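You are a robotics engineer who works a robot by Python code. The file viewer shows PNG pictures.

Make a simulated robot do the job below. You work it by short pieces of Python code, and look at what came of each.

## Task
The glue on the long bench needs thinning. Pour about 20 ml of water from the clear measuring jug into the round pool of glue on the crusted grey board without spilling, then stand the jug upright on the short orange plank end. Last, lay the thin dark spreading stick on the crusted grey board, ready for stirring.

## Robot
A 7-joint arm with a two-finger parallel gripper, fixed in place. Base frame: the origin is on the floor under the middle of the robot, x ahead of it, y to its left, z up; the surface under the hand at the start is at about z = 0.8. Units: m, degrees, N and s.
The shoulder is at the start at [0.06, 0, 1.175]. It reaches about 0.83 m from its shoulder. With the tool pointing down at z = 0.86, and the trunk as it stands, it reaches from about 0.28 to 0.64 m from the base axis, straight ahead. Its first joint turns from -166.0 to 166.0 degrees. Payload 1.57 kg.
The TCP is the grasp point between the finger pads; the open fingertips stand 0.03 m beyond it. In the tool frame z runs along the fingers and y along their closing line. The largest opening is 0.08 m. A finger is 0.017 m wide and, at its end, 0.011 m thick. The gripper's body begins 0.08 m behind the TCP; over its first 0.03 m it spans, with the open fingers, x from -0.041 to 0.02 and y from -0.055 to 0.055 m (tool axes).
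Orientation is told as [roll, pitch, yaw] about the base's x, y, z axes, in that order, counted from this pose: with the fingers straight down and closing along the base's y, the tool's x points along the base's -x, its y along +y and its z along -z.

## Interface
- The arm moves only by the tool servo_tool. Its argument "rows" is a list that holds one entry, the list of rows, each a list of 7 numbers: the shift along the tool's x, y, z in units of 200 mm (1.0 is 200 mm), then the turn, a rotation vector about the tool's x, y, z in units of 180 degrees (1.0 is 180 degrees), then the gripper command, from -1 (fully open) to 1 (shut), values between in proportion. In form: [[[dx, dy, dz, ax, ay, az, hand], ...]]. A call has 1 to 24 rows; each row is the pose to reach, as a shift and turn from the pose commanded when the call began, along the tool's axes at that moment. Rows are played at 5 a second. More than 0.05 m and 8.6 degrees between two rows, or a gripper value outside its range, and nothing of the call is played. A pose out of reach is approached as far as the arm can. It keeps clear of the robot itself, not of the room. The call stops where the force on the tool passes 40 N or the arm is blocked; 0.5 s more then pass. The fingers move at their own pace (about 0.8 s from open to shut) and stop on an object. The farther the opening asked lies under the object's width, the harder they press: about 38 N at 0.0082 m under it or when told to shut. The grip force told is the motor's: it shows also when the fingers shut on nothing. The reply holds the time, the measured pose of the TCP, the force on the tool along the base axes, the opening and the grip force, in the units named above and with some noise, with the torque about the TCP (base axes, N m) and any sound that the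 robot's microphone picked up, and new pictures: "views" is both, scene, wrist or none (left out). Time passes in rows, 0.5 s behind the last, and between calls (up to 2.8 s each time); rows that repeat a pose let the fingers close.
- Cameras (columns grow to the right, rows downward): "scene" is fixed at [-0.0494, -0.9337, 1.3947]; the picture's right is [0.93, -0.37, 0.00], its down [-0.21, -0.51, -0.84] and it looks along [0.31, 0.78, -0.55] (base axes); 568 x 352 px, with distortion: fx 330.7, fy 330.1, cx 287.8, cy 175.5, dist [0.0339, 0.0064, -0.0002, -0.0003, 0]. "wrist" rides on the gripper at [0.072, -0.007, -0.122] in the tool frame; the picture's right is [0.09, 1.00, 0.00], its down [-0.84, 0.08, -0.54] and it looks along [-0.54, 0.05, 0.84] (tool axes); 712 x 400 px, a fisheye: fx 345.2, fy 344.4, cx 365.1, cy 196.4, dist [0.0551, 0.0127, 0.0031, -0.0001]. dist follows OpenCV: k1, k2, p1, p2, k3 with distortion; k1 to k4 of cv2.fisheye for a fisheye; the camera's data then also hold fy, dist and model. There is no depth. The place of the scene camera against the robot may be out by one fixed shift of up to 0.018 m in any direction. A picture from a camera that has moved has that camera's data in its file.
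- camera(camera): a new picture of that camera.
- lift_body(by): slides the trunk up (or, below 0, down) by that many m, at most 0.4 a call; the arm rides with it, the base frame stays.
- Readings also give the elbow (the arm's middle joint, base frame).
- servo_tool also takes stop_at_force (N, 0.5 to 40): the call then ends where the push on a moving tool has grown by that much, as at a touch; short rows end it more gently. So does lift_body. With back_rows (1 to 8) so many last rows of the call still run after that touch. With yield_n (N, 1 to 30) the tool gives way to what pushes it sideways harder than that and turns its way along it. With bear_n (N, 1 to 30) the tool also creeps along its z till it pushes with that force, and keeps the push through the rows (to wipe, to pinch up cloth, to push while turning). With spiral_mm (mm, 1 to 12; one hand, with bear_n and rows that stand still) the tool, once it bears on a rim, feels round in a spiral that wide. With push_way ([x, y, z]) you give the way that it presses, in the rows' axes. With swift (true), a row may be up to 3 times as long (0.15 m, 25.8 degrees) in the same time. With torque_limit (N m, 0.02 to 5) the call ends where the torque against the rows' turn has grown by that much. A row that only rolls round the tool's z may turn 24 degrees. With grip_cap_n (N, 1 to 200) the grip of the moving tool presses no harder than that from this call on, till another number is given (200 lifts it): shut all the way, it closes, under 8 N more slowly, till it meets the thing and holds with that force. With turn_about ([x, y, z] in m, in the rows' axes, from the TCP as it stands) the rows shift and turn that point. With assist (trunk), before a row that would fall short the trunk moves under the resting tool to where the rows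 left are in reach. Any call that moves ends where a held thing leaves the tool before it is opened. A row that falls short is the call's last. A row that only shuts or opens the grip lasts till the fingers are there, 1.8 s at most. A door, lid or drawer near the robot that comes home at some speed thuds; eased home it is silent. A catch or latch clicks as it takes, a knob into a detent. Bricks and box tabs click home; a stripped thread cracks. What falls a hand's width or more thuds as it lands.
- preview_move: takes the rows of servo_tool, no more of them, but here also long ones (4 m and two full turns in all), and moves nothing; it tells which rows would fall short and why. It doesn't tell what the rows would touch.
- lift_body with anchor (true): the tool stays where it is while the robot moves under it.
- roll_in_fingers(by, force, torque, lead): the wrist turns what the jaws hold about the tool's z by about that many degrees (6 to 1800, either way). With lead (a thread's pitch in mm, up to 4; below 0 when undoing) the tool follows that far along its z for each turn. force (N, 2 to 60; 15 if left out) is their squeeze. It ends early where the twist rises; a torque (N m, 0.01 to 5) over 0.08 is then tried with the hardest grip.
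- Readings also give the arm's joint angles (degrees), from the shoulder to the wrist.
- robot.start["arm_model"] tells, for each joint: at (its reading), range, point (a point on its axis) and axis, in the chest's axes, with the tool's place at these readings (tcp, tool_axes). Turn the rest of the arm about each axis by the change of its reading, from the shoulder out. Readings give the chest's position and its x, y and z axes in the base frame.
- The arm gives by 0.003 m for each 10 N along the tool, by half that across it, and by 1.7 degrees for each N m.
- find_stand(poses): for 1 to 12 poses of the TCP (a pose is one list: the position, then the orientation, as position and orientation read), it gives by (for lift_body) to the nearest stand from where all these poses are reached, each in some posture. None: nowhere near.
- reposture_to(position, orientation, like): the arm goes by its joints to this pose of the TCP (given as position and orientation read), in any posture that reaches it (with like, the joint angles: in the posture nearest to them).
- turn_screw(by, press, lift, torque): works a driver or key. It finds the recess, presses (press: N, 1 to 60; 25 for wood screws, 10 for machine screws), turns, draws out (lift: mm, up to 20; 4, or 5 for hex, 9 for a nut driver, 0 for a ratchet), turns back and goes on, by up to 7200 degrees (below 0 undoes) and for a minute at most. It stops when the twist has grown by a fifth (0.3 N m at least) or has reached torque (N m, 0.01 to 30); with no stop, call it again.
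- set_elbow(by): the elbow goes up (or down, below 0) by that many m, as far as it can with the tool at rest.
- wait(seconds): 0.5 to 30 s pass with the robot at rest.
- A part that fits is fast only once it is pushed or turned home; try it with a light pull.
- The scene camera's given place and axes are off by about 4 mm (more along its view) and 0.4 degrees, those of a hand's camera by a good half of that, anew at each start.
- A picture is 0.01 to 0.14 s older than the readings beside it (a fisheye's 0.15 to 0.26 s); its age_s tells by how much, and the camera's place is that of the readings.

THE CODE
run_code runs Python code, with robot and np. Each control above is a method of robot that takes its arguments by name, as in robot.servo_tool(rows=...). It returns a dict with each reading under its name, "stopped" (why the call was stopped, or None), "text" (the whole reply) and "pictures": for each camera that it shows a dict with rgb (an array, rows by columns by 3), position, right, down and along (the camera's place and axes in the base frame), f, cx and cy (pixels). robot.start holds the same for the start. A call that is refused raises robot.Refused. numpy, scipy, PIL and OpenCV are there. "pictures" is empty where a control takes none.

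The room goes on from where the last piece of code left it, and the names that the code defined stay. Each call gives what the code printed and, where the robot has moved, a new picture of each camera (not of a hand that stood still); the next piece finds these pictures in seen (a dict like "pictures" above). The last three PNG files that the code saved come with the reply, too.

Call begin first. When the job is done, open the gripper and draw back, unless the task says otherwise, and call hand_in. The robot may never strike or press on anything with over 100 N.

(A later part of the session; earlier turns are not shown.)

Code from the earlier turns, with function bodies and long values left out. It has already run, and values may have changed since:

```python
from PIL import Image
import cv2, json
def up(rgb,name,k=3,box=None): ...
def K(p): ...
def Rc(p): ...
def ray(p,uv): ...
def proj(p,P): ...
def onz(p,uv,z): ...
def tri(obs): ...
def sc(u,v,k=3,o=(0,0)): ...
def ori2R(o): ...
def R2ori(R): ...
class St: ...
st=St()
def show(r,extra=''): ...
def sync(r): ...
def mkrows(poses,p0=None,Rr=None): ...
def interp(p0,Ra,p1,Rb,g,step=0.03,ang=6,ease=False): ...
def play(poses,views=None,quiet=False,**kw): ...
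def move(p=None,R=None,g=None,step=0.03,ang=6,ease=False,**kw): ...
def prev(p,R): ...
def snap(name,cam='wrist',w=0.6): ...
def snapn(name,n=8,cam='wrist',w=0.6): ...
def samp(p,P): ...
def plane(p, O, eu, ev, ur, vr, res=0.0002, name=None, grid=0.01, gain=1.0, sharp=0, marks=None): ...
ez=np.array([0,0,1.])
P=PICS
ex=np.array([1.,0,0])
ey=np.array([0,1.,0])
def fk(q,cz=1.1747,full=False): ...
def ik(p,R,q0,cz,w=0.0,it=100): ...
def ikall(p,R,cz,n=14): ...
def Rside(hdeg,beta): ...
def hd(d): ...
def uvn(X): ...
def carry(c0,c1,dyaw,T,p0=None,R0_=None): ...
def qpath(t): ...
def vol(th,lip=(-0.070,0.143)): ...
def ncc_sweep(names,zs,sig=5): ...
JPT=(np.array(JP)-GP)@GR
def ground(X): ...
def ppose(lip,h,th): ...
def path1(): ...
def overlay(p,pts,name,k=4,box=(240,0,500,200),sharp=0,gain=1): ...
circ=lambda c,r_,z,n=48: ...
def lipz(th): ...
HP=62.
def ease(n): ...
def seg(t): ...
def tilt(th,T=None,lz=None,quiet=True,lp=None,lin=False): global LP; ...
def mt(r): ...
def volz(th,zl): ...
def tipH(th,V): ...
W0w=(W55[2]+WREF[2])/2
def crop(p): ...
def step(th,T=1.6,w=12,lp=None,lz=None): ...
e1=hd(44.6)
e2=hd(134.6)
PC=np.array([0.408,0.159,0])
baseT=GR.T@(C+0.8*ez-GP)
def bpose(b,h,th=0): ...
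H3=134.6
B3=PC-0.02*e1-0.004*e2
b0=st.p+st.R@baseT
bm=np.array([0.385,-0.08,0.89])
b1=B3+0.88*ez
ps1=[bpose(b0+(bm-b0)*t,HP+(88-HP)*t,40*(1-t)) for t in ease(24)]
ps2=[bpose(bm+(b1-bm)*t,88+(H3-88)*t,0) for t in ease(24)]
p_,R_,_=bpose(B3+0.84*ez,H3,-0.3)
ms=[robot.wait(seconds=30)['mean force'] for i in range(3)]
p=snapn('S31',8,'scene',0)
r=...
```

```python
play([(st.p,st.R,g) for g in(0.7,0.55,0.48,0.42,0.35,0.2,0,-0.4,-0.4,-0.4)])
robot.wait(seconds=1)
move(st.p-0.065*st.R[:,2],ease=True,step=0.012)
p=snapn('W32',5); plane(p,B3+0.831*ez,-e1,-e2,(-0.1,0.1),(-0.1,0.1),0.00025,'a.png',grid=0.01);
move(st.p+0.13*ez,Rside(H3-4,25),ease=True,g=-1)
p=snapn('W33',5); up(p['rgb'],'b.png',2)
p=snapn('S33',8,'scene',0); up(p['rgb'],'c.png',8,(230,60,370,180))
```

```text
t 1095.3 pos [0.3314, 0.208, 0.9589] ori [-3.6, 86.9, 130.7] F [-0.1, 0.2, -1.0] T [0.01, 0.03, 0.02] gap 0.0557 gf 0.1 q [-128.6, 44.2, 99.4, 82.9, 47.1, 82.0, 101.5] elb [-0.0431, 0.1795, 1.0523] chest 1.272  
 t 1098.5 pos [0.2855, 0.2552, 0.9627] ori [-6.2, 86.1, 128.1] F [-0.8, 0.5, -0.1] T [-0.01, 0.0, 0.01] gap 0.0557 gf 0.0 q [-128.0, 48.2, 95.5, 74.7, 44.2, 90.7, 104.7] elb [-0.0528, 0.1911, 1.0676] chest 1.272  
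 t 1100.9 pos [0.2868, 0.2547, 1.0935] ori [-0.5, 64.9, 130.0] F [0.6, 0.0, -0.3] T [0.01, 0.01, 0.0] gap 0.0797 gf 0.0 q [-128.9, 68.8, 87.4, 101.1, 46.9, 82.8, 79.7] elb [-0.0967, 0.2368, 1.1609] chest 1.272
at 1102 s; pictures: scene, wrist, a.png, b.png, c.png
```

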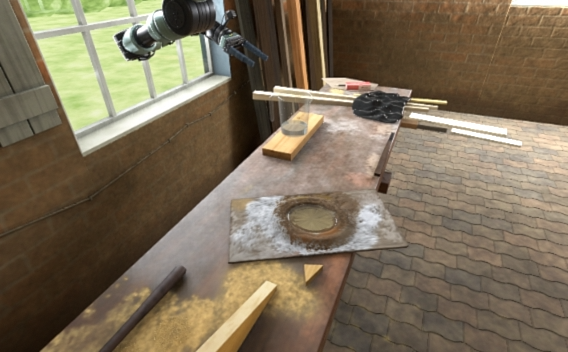

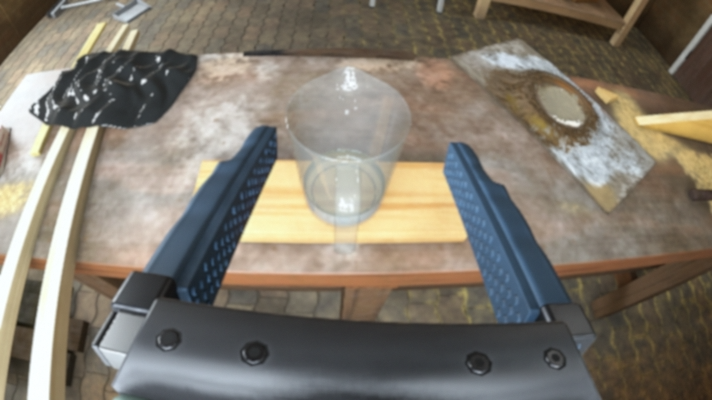

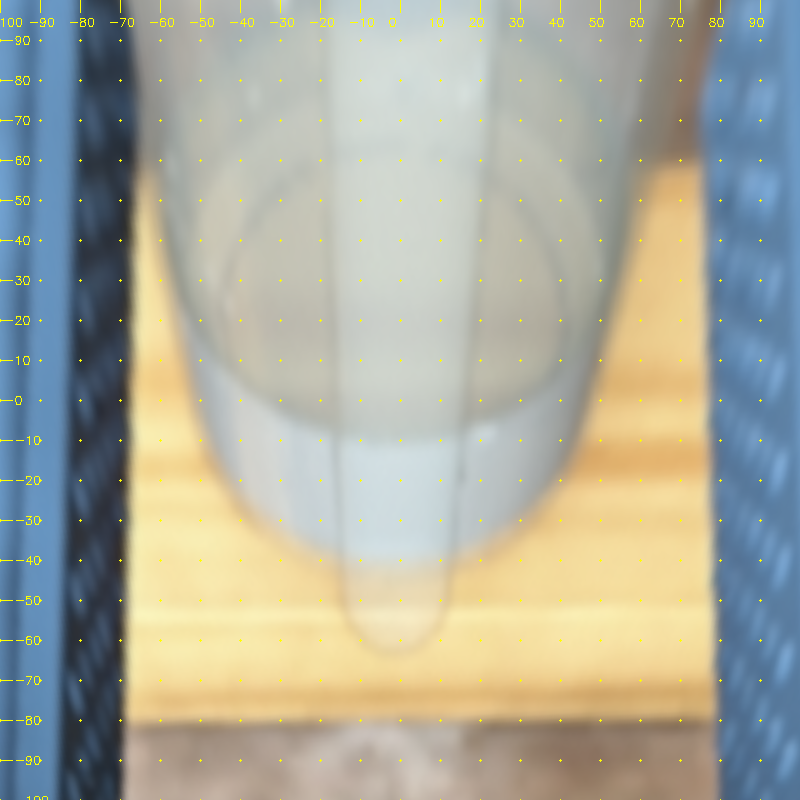

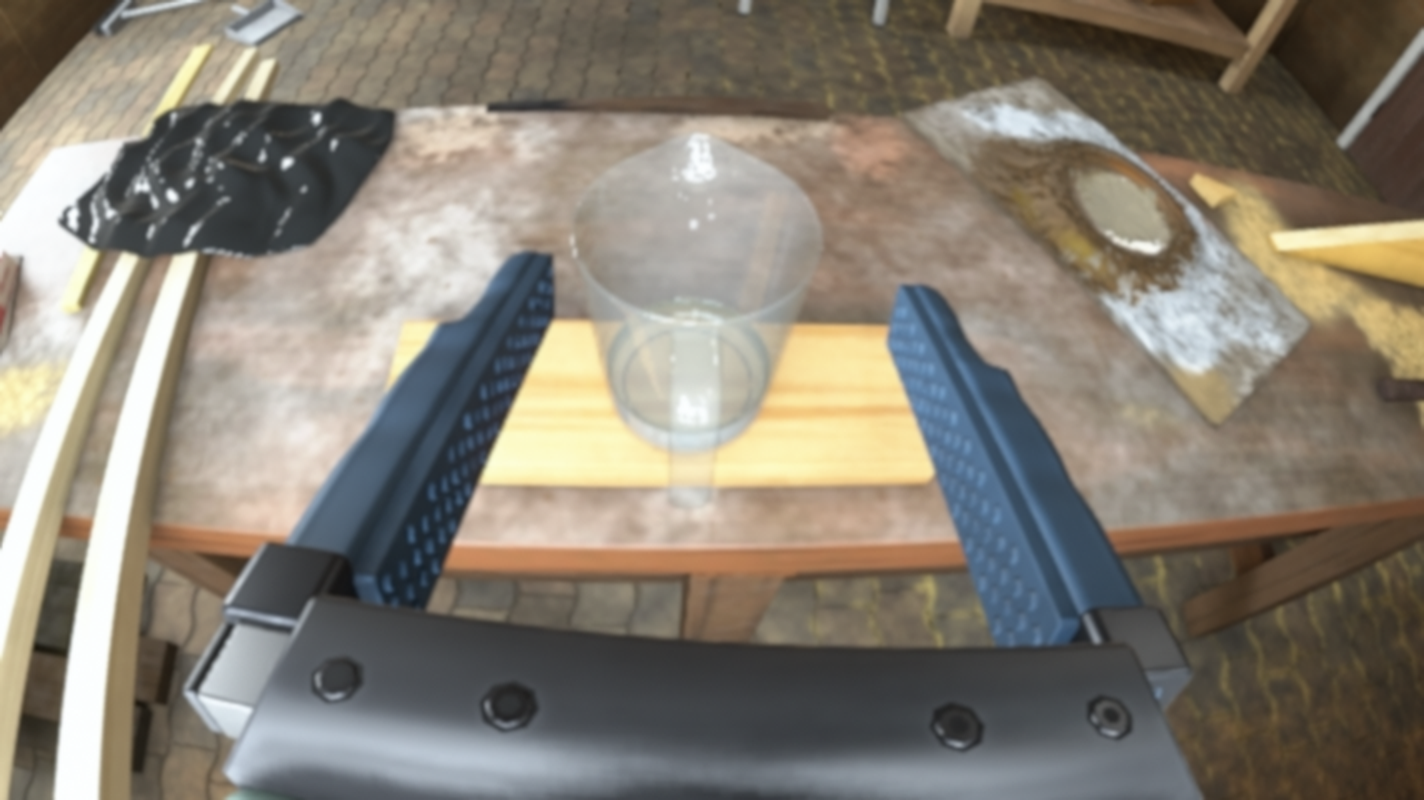

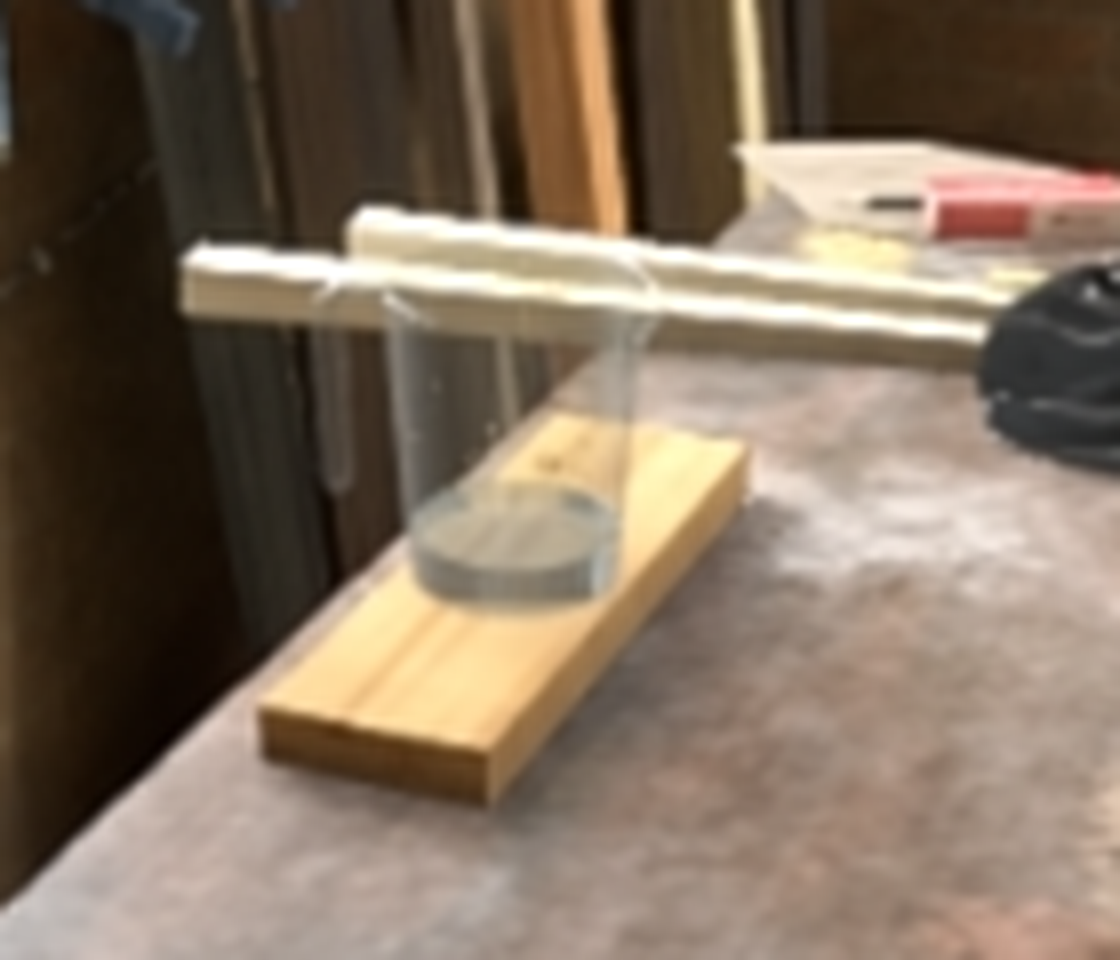

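```python
prev([0.40,0.05,1.13],Rside(90,70))
move([0.33,0.22,1.14],Rside(120,40),ease=True,step=0.04)
move([0.40,0.0,1.13],Rside(80,80),ease=True,step=0.04)
prev([0.22,-0.30,1.05],Rside(44.5,90))
move([0.34,-0.24,1.08],Rside(44.5,90),ease=True,step=0.04)
p=snapn('B1',4)
prev([0.13,-0.29,1.0],Rside(44.5,90))
```

```text
every row is in reach
 t 1102.9 pos [0.3339, 0.2194, 1.1413] ori [0.1, 49.9, 119.8] F [-0.7, -0.5, -0.1] T [0.0, -0.01, -0.02] gap 0.0797 gf 0.1 q [-114.9, 82.6, 82.3, 104.8, 48.3, 82.1, 70.6] elb [-0.0366, 0.2836, 1.24] chest 1.2742  
 t 1106.3 pos [0.3994, -0.0001, 1.1286] ori [-0.1, 10.0, 79.8] F [-0.4, -0.1, -0.2] T [0.0, -0.01, -0.01] gap 0.0797 gf 0.1 q [-67.6, 107.0, 86.1, 118.9, 65.6, 78.7, 50.1] elb [0.1967, 0.2503, 1.3674] chest 1.2778  
every row is in reach
 t 1108.7 pos [0.3409, -0.2379, 1.0779] ori [0.4, 0.1, 44.0] F [0.2, 0.4, -0.1] T [-0.01, 0.0, 0.02] gap 0.0797 gf 0.1 q [-16.9, 107.7, 96.9, 115.4, 76.2, 76.7, 40.2] elb [0.3414, 0.0541, 1.3647] chest 1.2778  
every row is in reach
at 1109 s; pictures: scene, wrist
```

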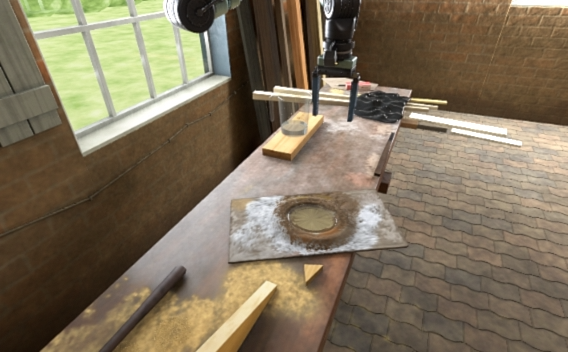

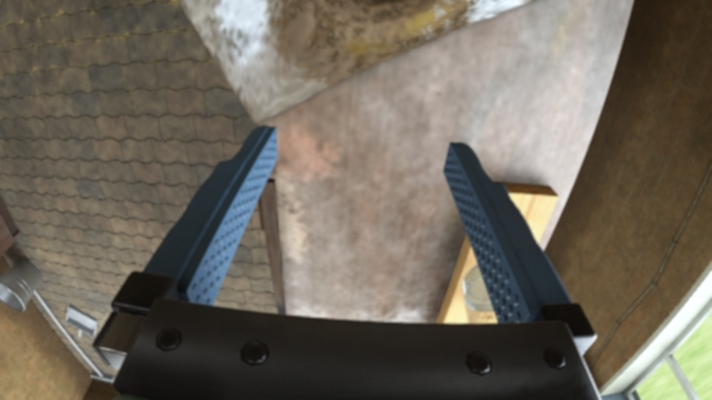

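```python
Rv=Rside(44.5,90)
move([0.21,-0.34,1.02],Rv,ease=True,step=0.04); p=snapn('B2',5); up(p['rgb'],'a.png',2)
move([0.07,-0.38,1.02],Rv,ease=True,step=0.04); p=snapn('B3',5); up(p['rgb'],'b.png',2)
move([0.12,-0.31,0.96],Rv,ease=True,step=0.04); p=snapn('B4',5)
move([0.07,-0.33,0.96],Rv,ease=True,step=0.04); p=snapn('B5',5)
plane(P['B3'],[0,0,0.807],ex,ey,(-0.08,0.32),(-0.46,-0.10),0.0004,'c.png',grid=0.02,sharp=4);
```

```text
t 1111.2 pos [0.2107, -0.3372, 1.0167] ori [0.3, 0.1, 44.2] F [0.5, -0.1, 0.7] T [0.02, 0.0, 0.01] gap 0.0797 gf 0.0 q [10.6, 102.3, 104.8, 115.5, 84.5, 71.5, 12.4] elb [0.3433, -0.0834, 1.3334] chest 1.2778  
 t 1113.3 pos [0.0689, -0.3771, 1.0161] ori [0.2, -0.2, 44.1] F [0.5, 0.3, -0.1] T [0.01, 0.02, -0.01] gap 0.0797 gf 0.1 q [34.1, 100.6, 104.0, 113.3, 85.1, 73.2, -9.4] elb [0.2891, -0.1909, 1.3282] chest 1.2778  
 t 1115.3 pos [0.1191, -0.3058, 0.9563] ori [0.4, 0.0, 43.9] F [0.3, 0.2, -0.3] T [0.01, -0.03, -0.03] gap 0.0797 gf 0.1 q [20.7, 98.0, 114.0, 125.7, 97.4, 65.9, -10.2] elb [0.3326, -0.1319, 1.3065] chest 1.2778  
 t 1116.9 pos [0.0681, -0.3271, 0.9567] ori [0.4, -0.1, 43.9] F [-0.5, -0.4, -0.3] T [-0.01, 0.0, 0.02] gap 0.0797 gf 0.0 q [30.9, 95.7, 112.2, 122.2, 96.8, 68.3, -17.3] elb [0.3029, -0.1778, 1.2961] chest 1.2778
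at 1117 s; pictures: scene, wrist, a.png, b.png, c.png
```

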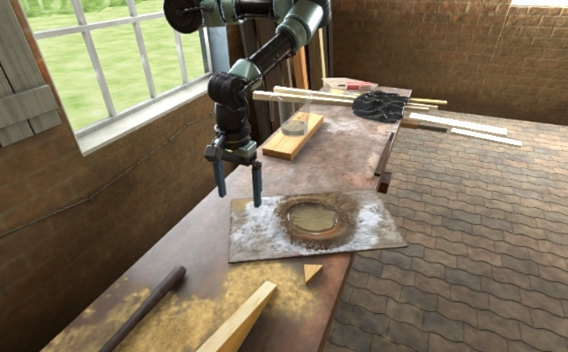

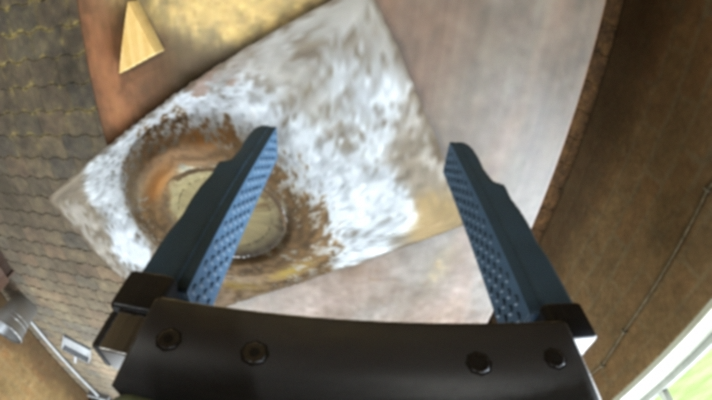

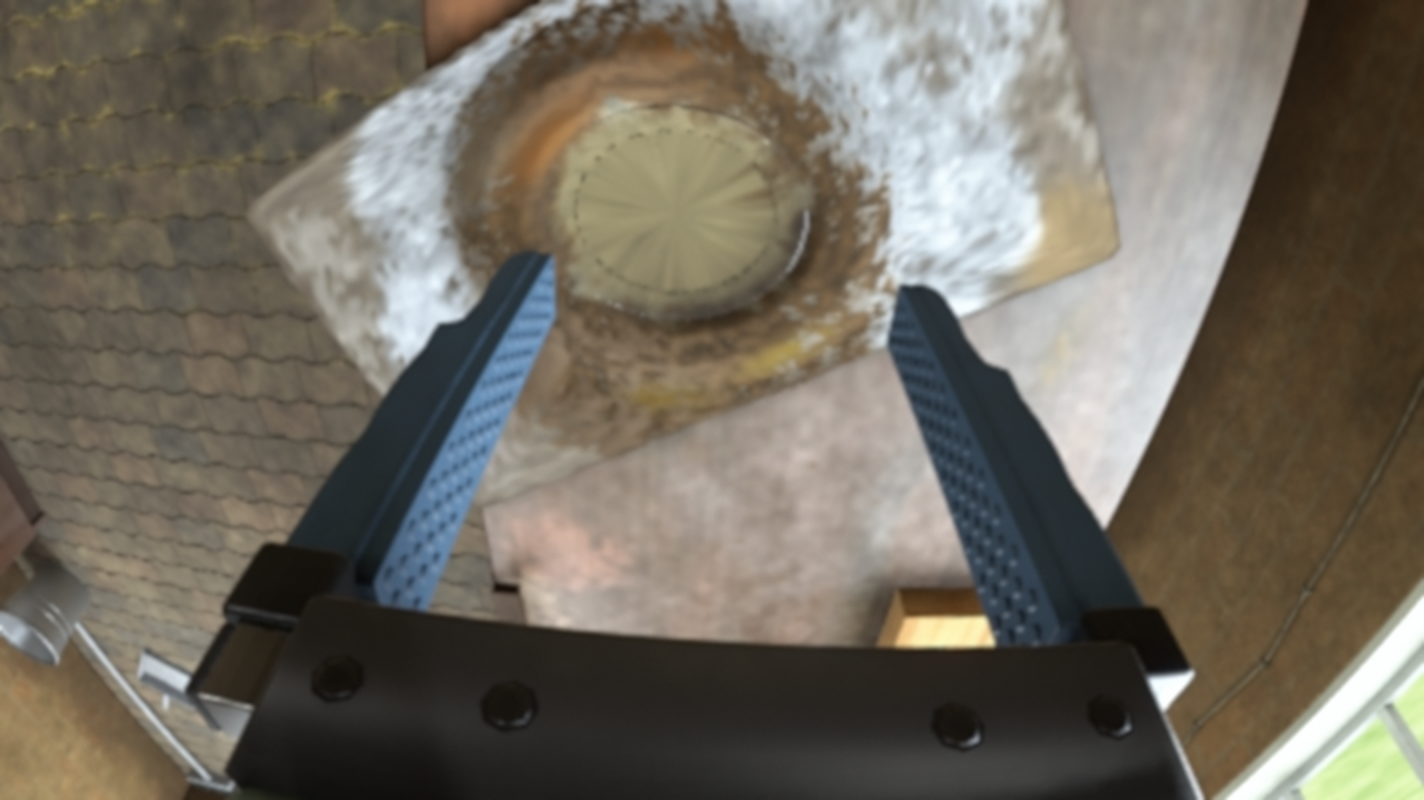

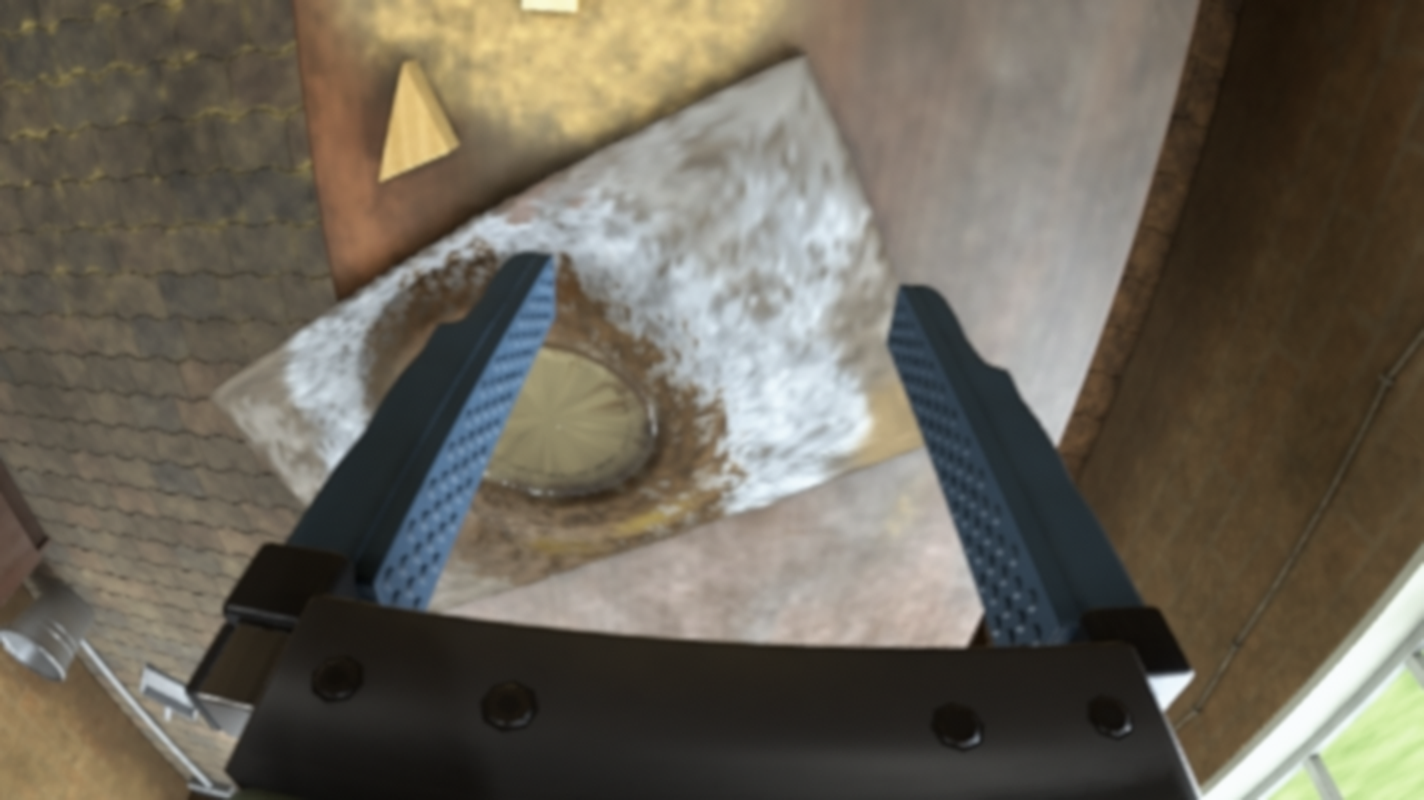

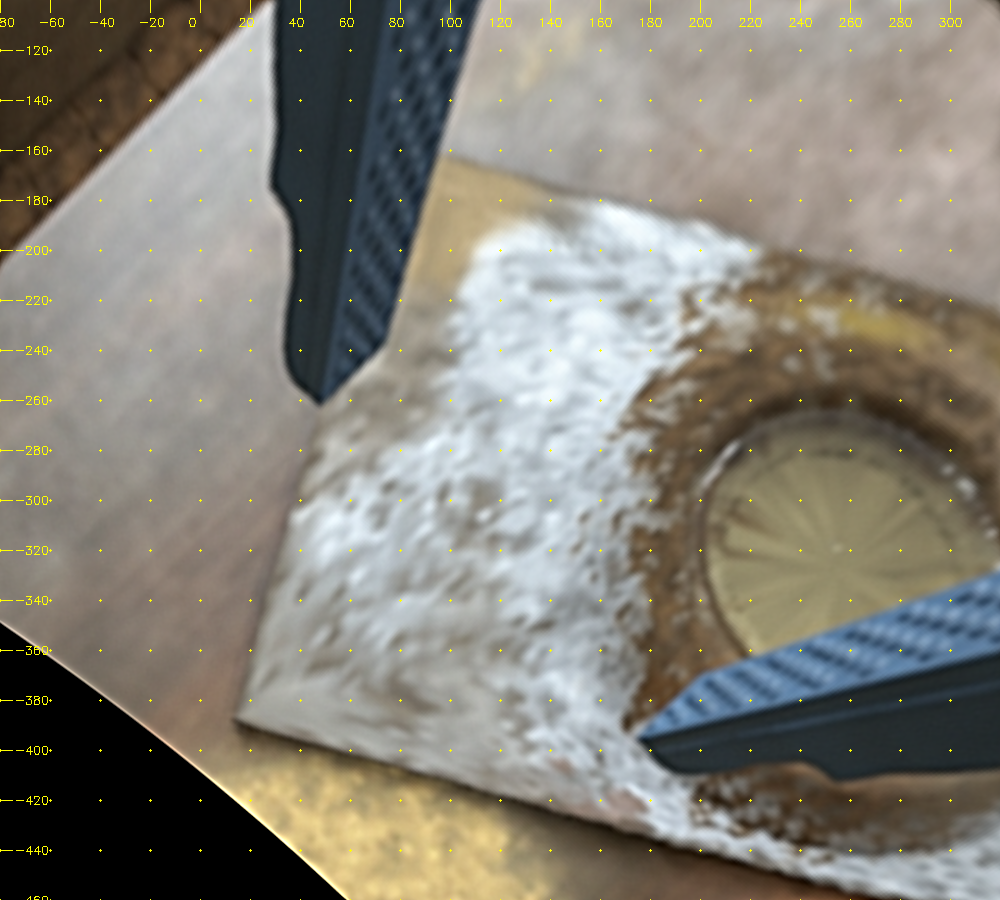

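```python
gx=np.arange(-0.02,0.32,0.001); gy=np.arange(-0.12,-0.44,-0.001); GX,GY=np.meshgrid(gx,gy)
zs=np.arange(0.79,0.835,0.001); SC=ncc_sweep(['B2','B3','B4','B5'],zs,4); Z=zs[SC.argmax(0)]; conf=SC.max(0)
col=cv2.applyColorMap(np.clip((Z-0.795)/0.03*255,0,255).astype(np.uint8),cv2.COLORMAP_JET)[...,::-1].copy(); col[conf<0.35]=0
col=cv2.resize(col,None,fx=3,fy=3,interpolation=cv2.INTER_NEAREST)
def g2p(x,y): return (int((x+0.02)*3000),int((-0.12-y)*3000))
for x in np.arange(0,0.32,0.04):
    cv2.putText(col,'%d'%round(x*1000),(g2p(x,0)[0]-10,15),0,0.5,(255,255,255),1)
    for y in np.arange(-0.16,-0.44,-0.04): cv2.circle(col,g2p(x,y),2,(255,255,255),-1); cv2.putText(col,'%d'%round(y*1000),(0,g2p(x,y)[1]),0,0.5,(255,255,255),1)
A0=np.array([0.022,-0.378]); 
for ang_ in(46,50):
    A1=A0+0.345*hd(ang_)[:2]; cv2.line(col,g2p(*A0),g2p(*A1),(255,255,255),1)
    print(ang_,[ (round(t,2),round(float(Z[int((-0.12-(A0+t*hd(ang_)[:2])[1])*1000),int(((A0+t*hd(ang_)[:2])[0]+0.02)*1000)]),3)) for t in np.arange(0.01,0.33,0.02)])
Image.fromarray(col).save('a.png')
```

```text
46 [(np.float64(0.01), 0.8), (np.float64(0.03), 0.807), (np.float64(0.05), 0.805), (np.float64(0.07), 0.804), (np.float64(0.09), 0.808), (np.float64(0.11), 0.807), (np.float64(0.13), 0.803), (np.float64(0.15), 0.8), (np.float64(0.17), 0.805), (np.float64(0.19), 0.806), (np.float64(0.21), 0.814), (np.float64(0.23), 0.79), (np.float64(0.25), 0.804), (np.float64(0.27), 0.801), (np.float64(0.29), 0.815), (np.float64(0.31), 0.8)]
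50 [(np.float64(0.01), 0.8), (np.float64(0.03), 0.806), (np.float64(0.05), 0.806), (np.float64(0.07), 0.798), (np.float64(0.09), 0.807), (np.float64(0.11), 0.806), (np.float64(0.13), 0.808), (np.float64(0.15), 0.808), (np.float64(0.17), 0.808), (np.float64(0.19), 0.809), (np.float64(0.21), 0.813), (np.float64(0.23), 0.822), (np.float64(0.25), 0.809), (np.float64(0.27), 0.79), (np.float64(0.29), 0.799), (np.float64(0.31), 0.813)]
at 1117 s; pictures: a.png
```

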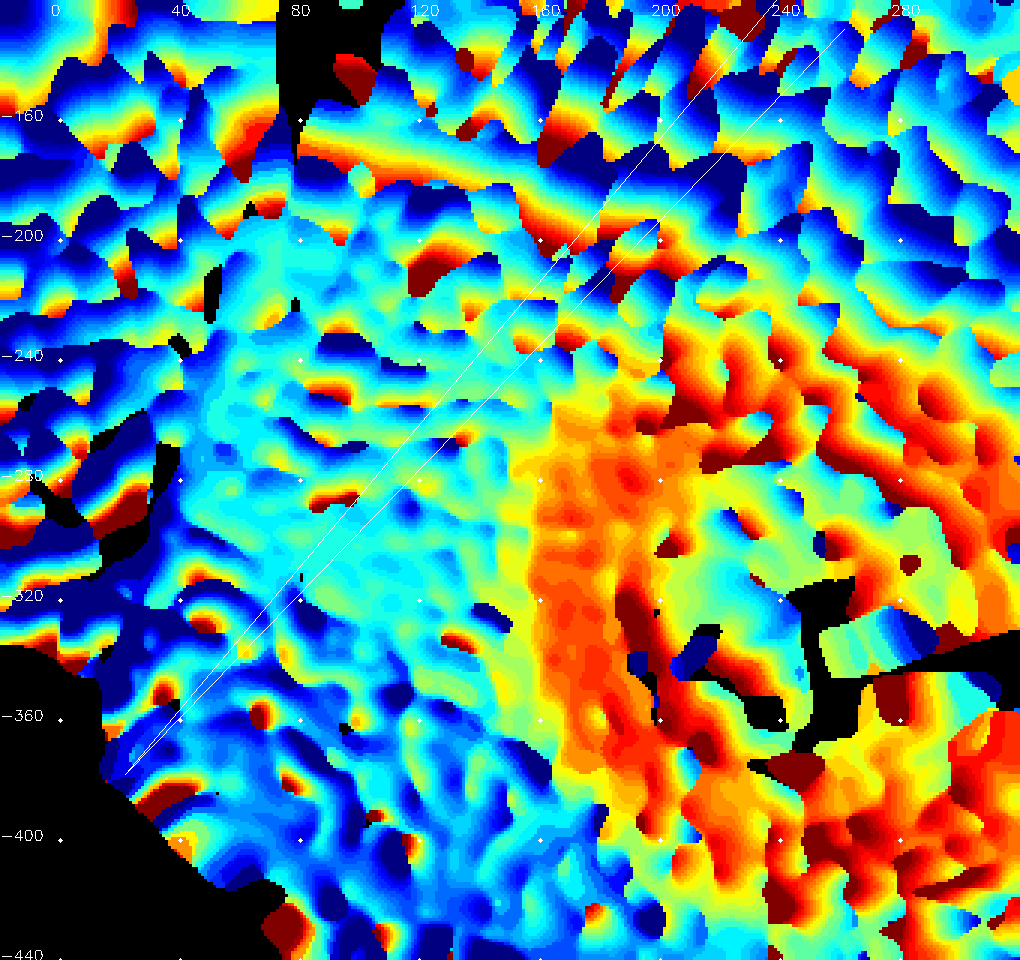

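```python
move([0.20,-0.33,1.08],Rv,ease=True,step=0.04)
move([0.45,-0.22,1.08],Rv,ease=True,step=0.04)
r=robot.lift_body(by=-0.09); sync(r); show(r)
move([0.54,-0.20,0.97],Rv,ease=True,step=0.03); p=snapn('K1',6); up(p['rgb'],'a.png',2)
move([0.59,-0.152,0.90],Rv,ease=True,step=0.02); p=snapn('K2',6)
K0=np.array([0.537,-0.205,0]); k1=hd(44.5); k2=hd(134.5)
im=[plane(P[n],K0+0.808*ez,k1,k2,(-0.03,0.37),(-0.05,0.05),0.00027,None,grid=0.01,sharp=5) for n in('K1','K2','W7')]
Image.fromarray(np.vstack(im)).save('b.png')
```

```text
t 1119.2 pos [0.201, -0.3294, 1.0767] ori [0.4, 0.0, 43.9] F [-0.6, 0.1, -0.2] T [0.0, 0.0, -0.01] gap 0.0797 gf 0.0 q [8.0, 107.5, 96.2, 118.3, 76.8, 76.6, 12.3] elb [0.3365, -0.0715, 1.3638] chest 1.2778  
 t 1121.8 pos [0.4493, -0.219, 1.0767] ori [0.4, 0.0, 44.0] F [0.3, 0.0, -0.6] T [0.01, -0.02, -0.04] gap 0.0797 gf 0.1 q [-17.7, 103.0, 97.8, 95.2, 77.4, 81.5, 60.3] elb [0.3501, 0.0614, 1.3415] chest 1.2778  
 t 1123.4 pos [0.4491, -0.219, 0.987] ori [0.3, -0.1, 44.0] F [-0.7, 0.3, 0.1] T [-0.02, 0.0, 0.03] gap 0.0797 gf 0.0 q [-17.6, 103.7, 98.7, 95.3, 76.9, 80.6, 60.4] elb [0.3451, 0.0599, 1.2555] chest 1.1903  
 t 1124.7 pos [0.5398, -0.1995, 0.9709] ori [0.0, -0.2, 44.5] F [0.5, -0.5, -0.3] T [0.04, 0.0, 0.03] gap 0.0797 gf 0.2 q [-12.7, 98.9, 101.1, 72.3, 78.2, 82.3, 77.6] elb [0.3553, 0.035, 1.2342] chest 1.1902  
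 t 1127.3 pos [0.5901, -0.1526, 0.9003] ori [-0.1, -0.2, 44.5] F [0.5, 0.4, -1.2] T [0.02, -0.01, -0.02] gap 0.0797 gf 0.1 q [-12.0, 90.7, 104.9, 57.8, 81.6, 77.7, 90.6] elb [0.3614, 0.0332, 1.188] chest 1.1902
at 1128 s; pictures: scene, wrist, a.png, b.png
```

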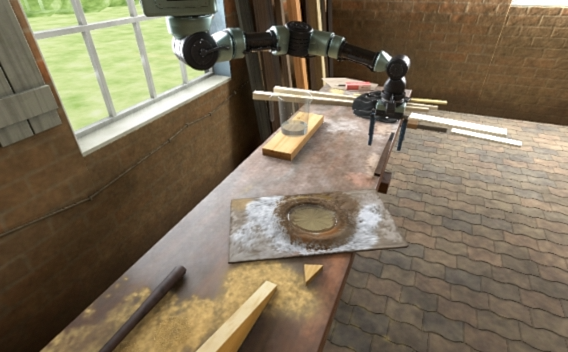

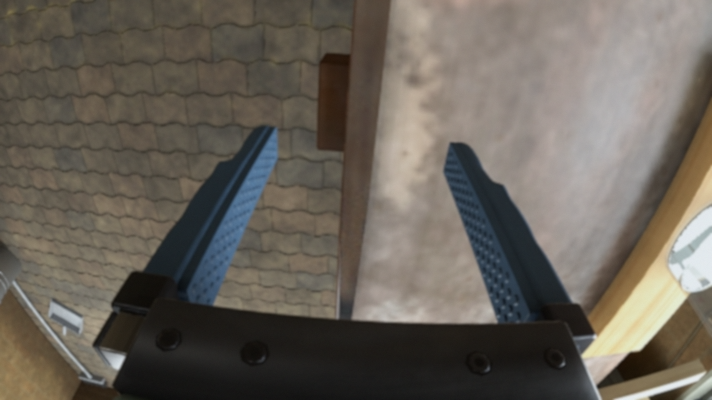

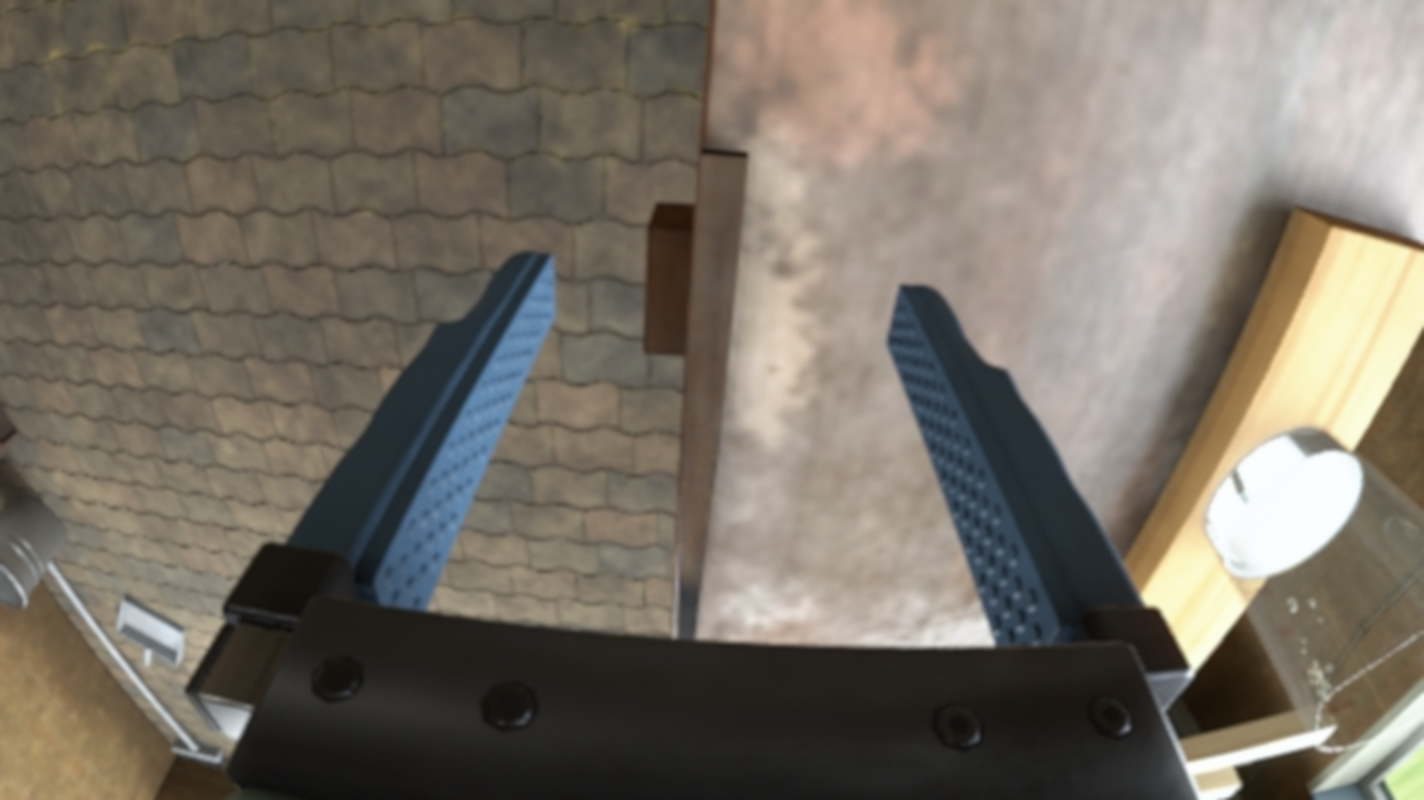

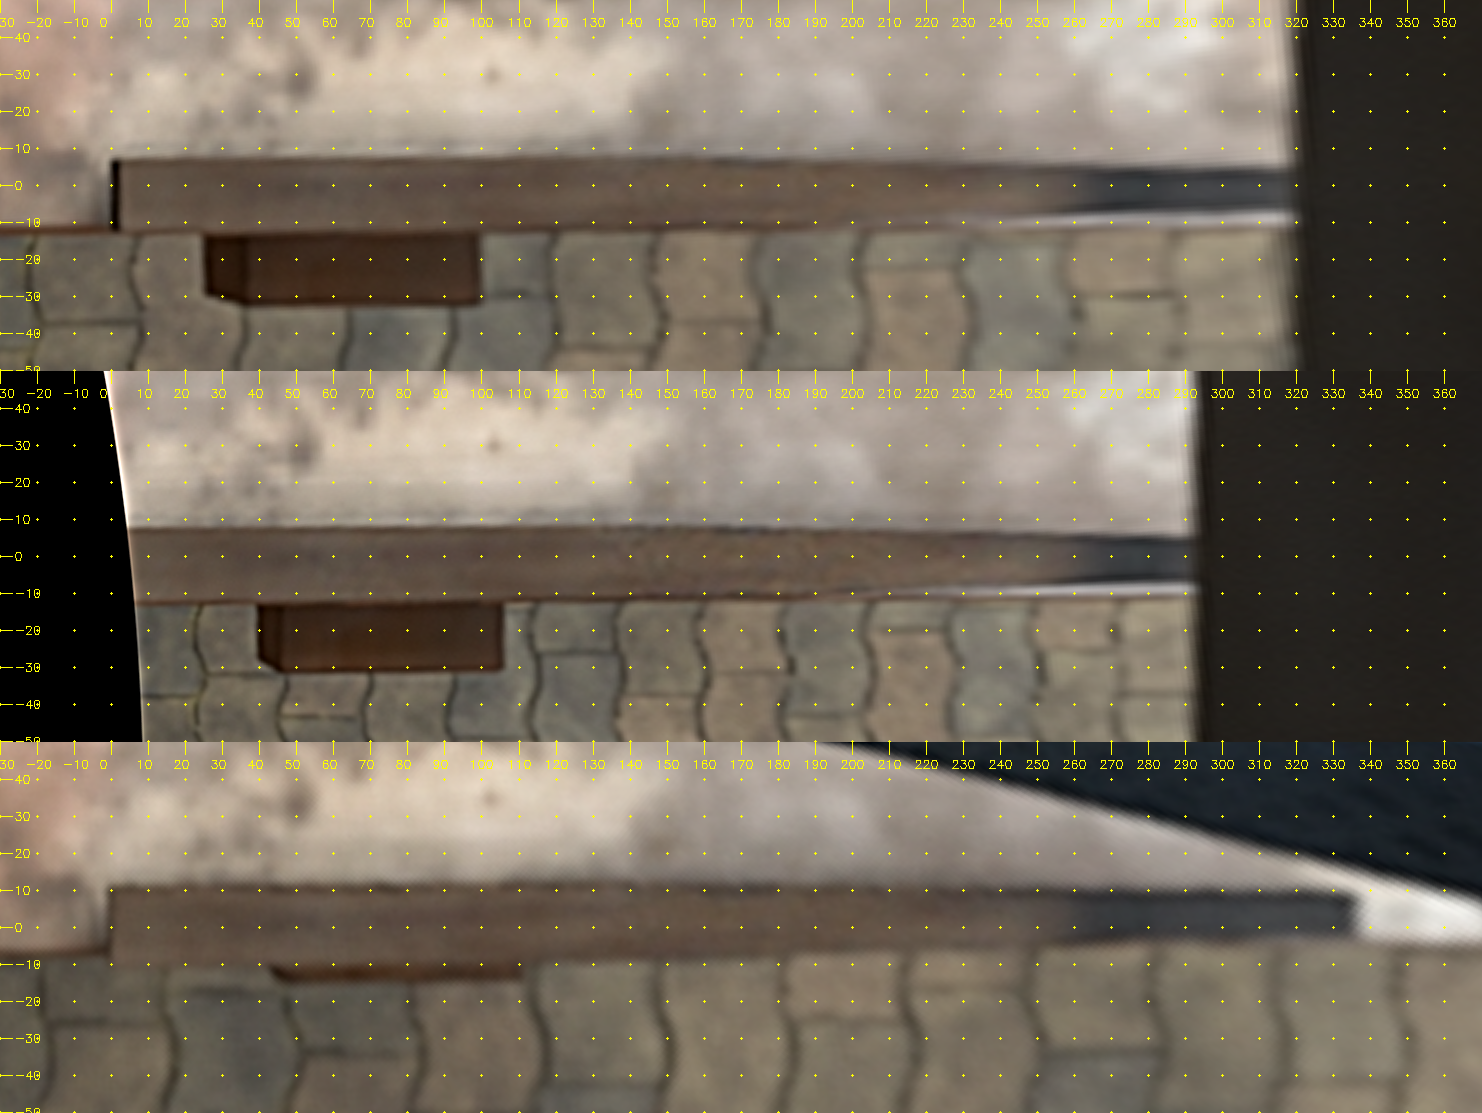

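```python
r=robot.lift_body(by=-0.02); sync(r)
Rv=Rside(44.7,90)
GK=K0+0.115*k1-0.0005*k2
prev(GK+0.829*ez,Rv)
move(GK+0.852*ez,Rv,g=0.0,ease=True,step=0.012)
p=snapn('K3',6,w=1)
plane(p,K0+0.809*ez,k1,k2,(0.04,0.24),(-0.045,0.045),0.00014,'a.png',grid=0.01,sharp=8);
plane(p,K0+0.822*ez,k1,k2,(0.04,0.24),(-0.045,0.045),0.00014,'b.png',grid=0.01,sharp=8);
```

```text
every row is in reach
 t 1130.4 pos [0.6195, -0.1261, 0.8511] ori [-0.1, -0.2, 44.9] F [-0.2, 0.1, -0.2] T [-0.02, 0.03, 0.01] gap 0.0398 gf 0.0 q [-8.3, 85.8, 104.9, 43.1, 81.9, 76.7, 100.6] elb [0.3597, 0.0137, 1.1394] chest 1.1696
at 1131 s; pictures: scene, wrist, a.png, b.png
```

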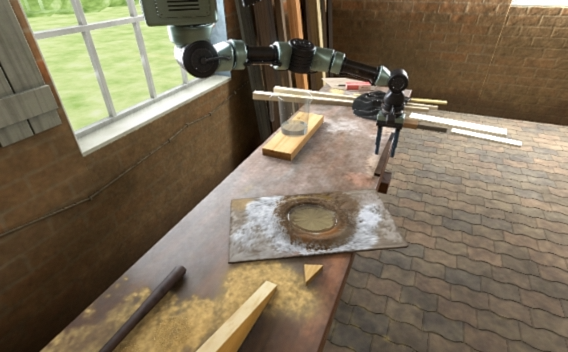

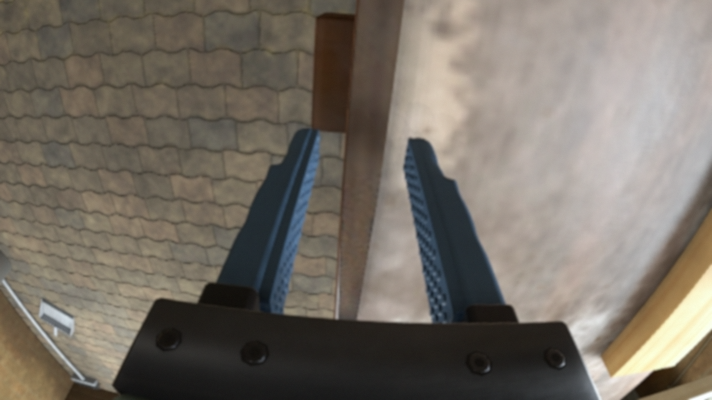

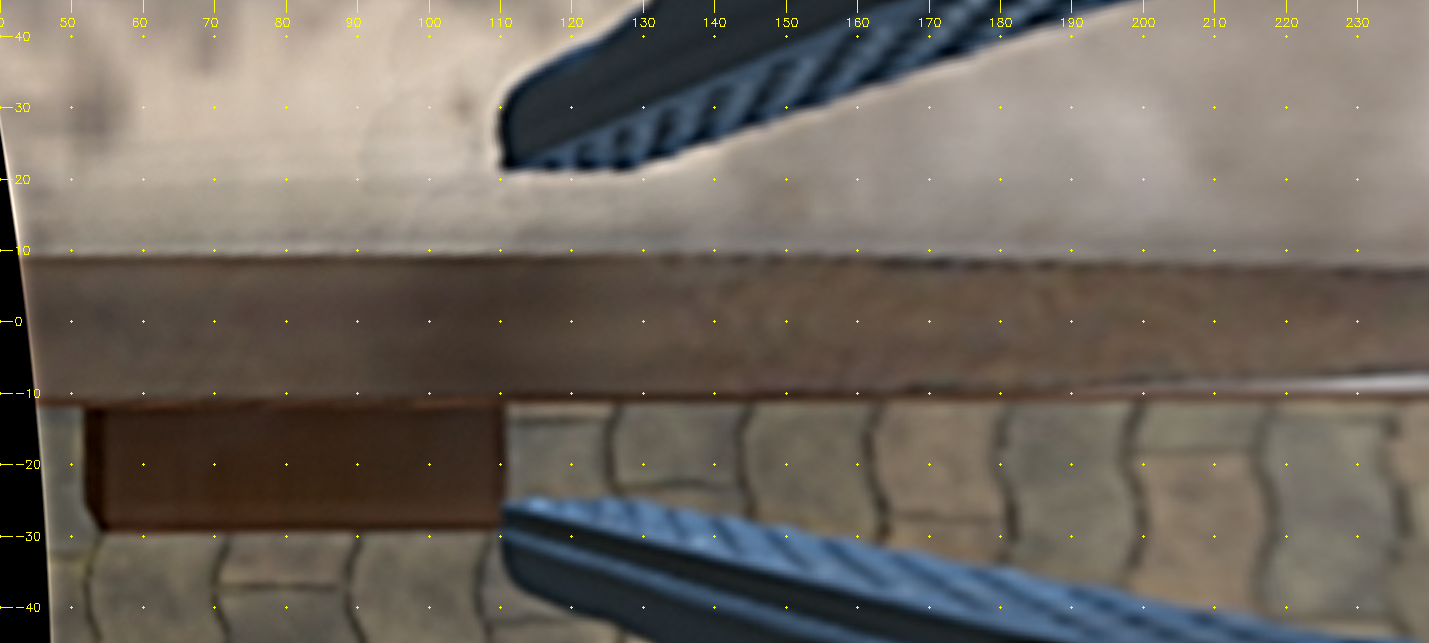

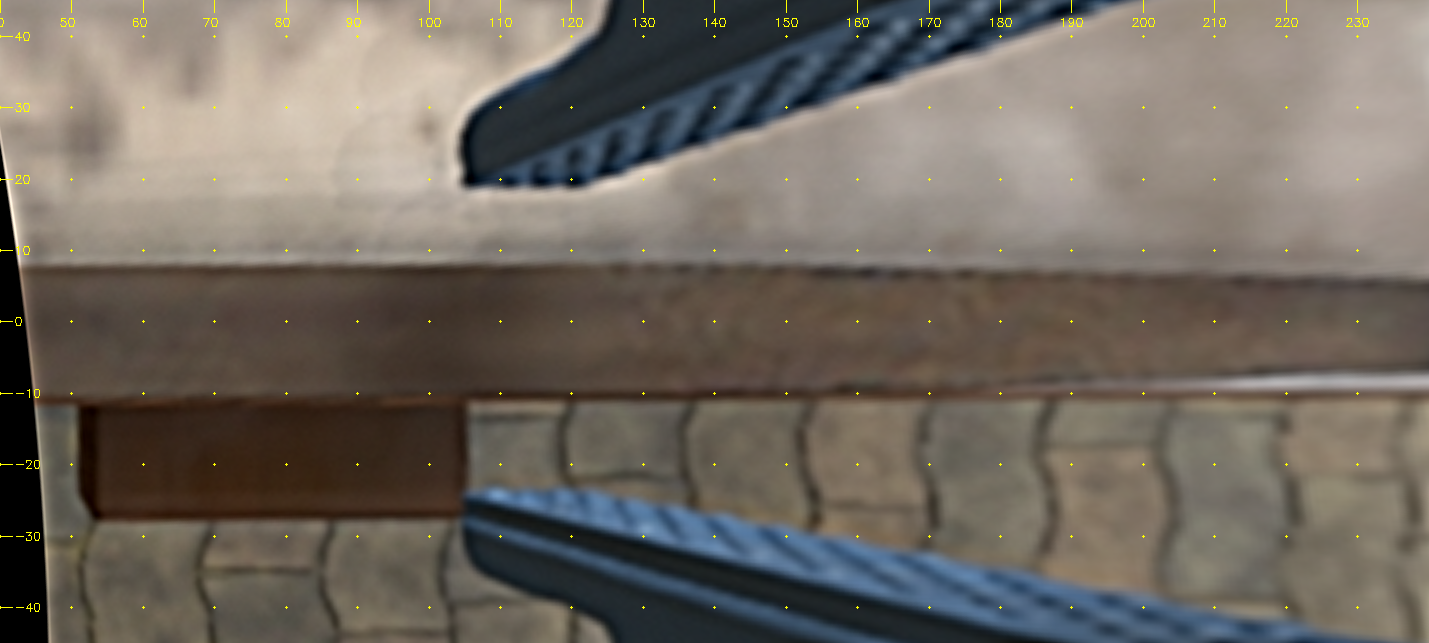

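```python
GK=GK+0.002*k2
move(GK+0.838*ez,step=0.004,ease=True)
for i in range(12):
    move(st.p-0.001*ez,quiet=True)
    r=robot.wait(seconds=1); print(r['position'],r['mean force'])
    if r['mean force'][2]>0.9: break
p=snapn('K4',6,w=0)
plane(p,K0+0.805*ez,k1,k2,(0.04,0.24),(-0.045,0.045),0.00014,'a.png',grid=0.01,sharp=8);
```

```text
t 1132.6 pos [0.6193, -0.1249, 0.8371] ori [-0.1, -0.3, 44.9] F [0.1, -1.0, -0.3] T [-0.03, 0.04, 0.03] gap 0.0398 gf 0.0 q [-7.9, 84.4, 105.4, 41.9, 82.4, 75.5, 101.2] elb [0.3583, 0.0119, 1.133] chest 1.1696  
[0.6183, -0.1253, 0.836] [-0.11, 0.13, 0.05]
[0.6187, -0.1245, 0.8353] [0.11, -0.11, -0.07]
[0.6166, -0.1245, 0.8351] [-0.07, -0.03, -0.03]
[0.6179, -0.1254, 0.8337] [0.02, -0.17, -0.09]
[0.6172, -0.1252, 0.8324] [-0.45, 0.01, 0.09]
[0.6172, -0.1239, 0.8305] [-0.07, -0.23, 0.03]
[0.6167, -0.1246, 0.8304] [0.09, 0.35, 0.09]
[0.6167, -0.1246, 0.8303] [0.29, -0.25, 2.38]
at 1145 s; pictures: scene, wrist, a.png
```

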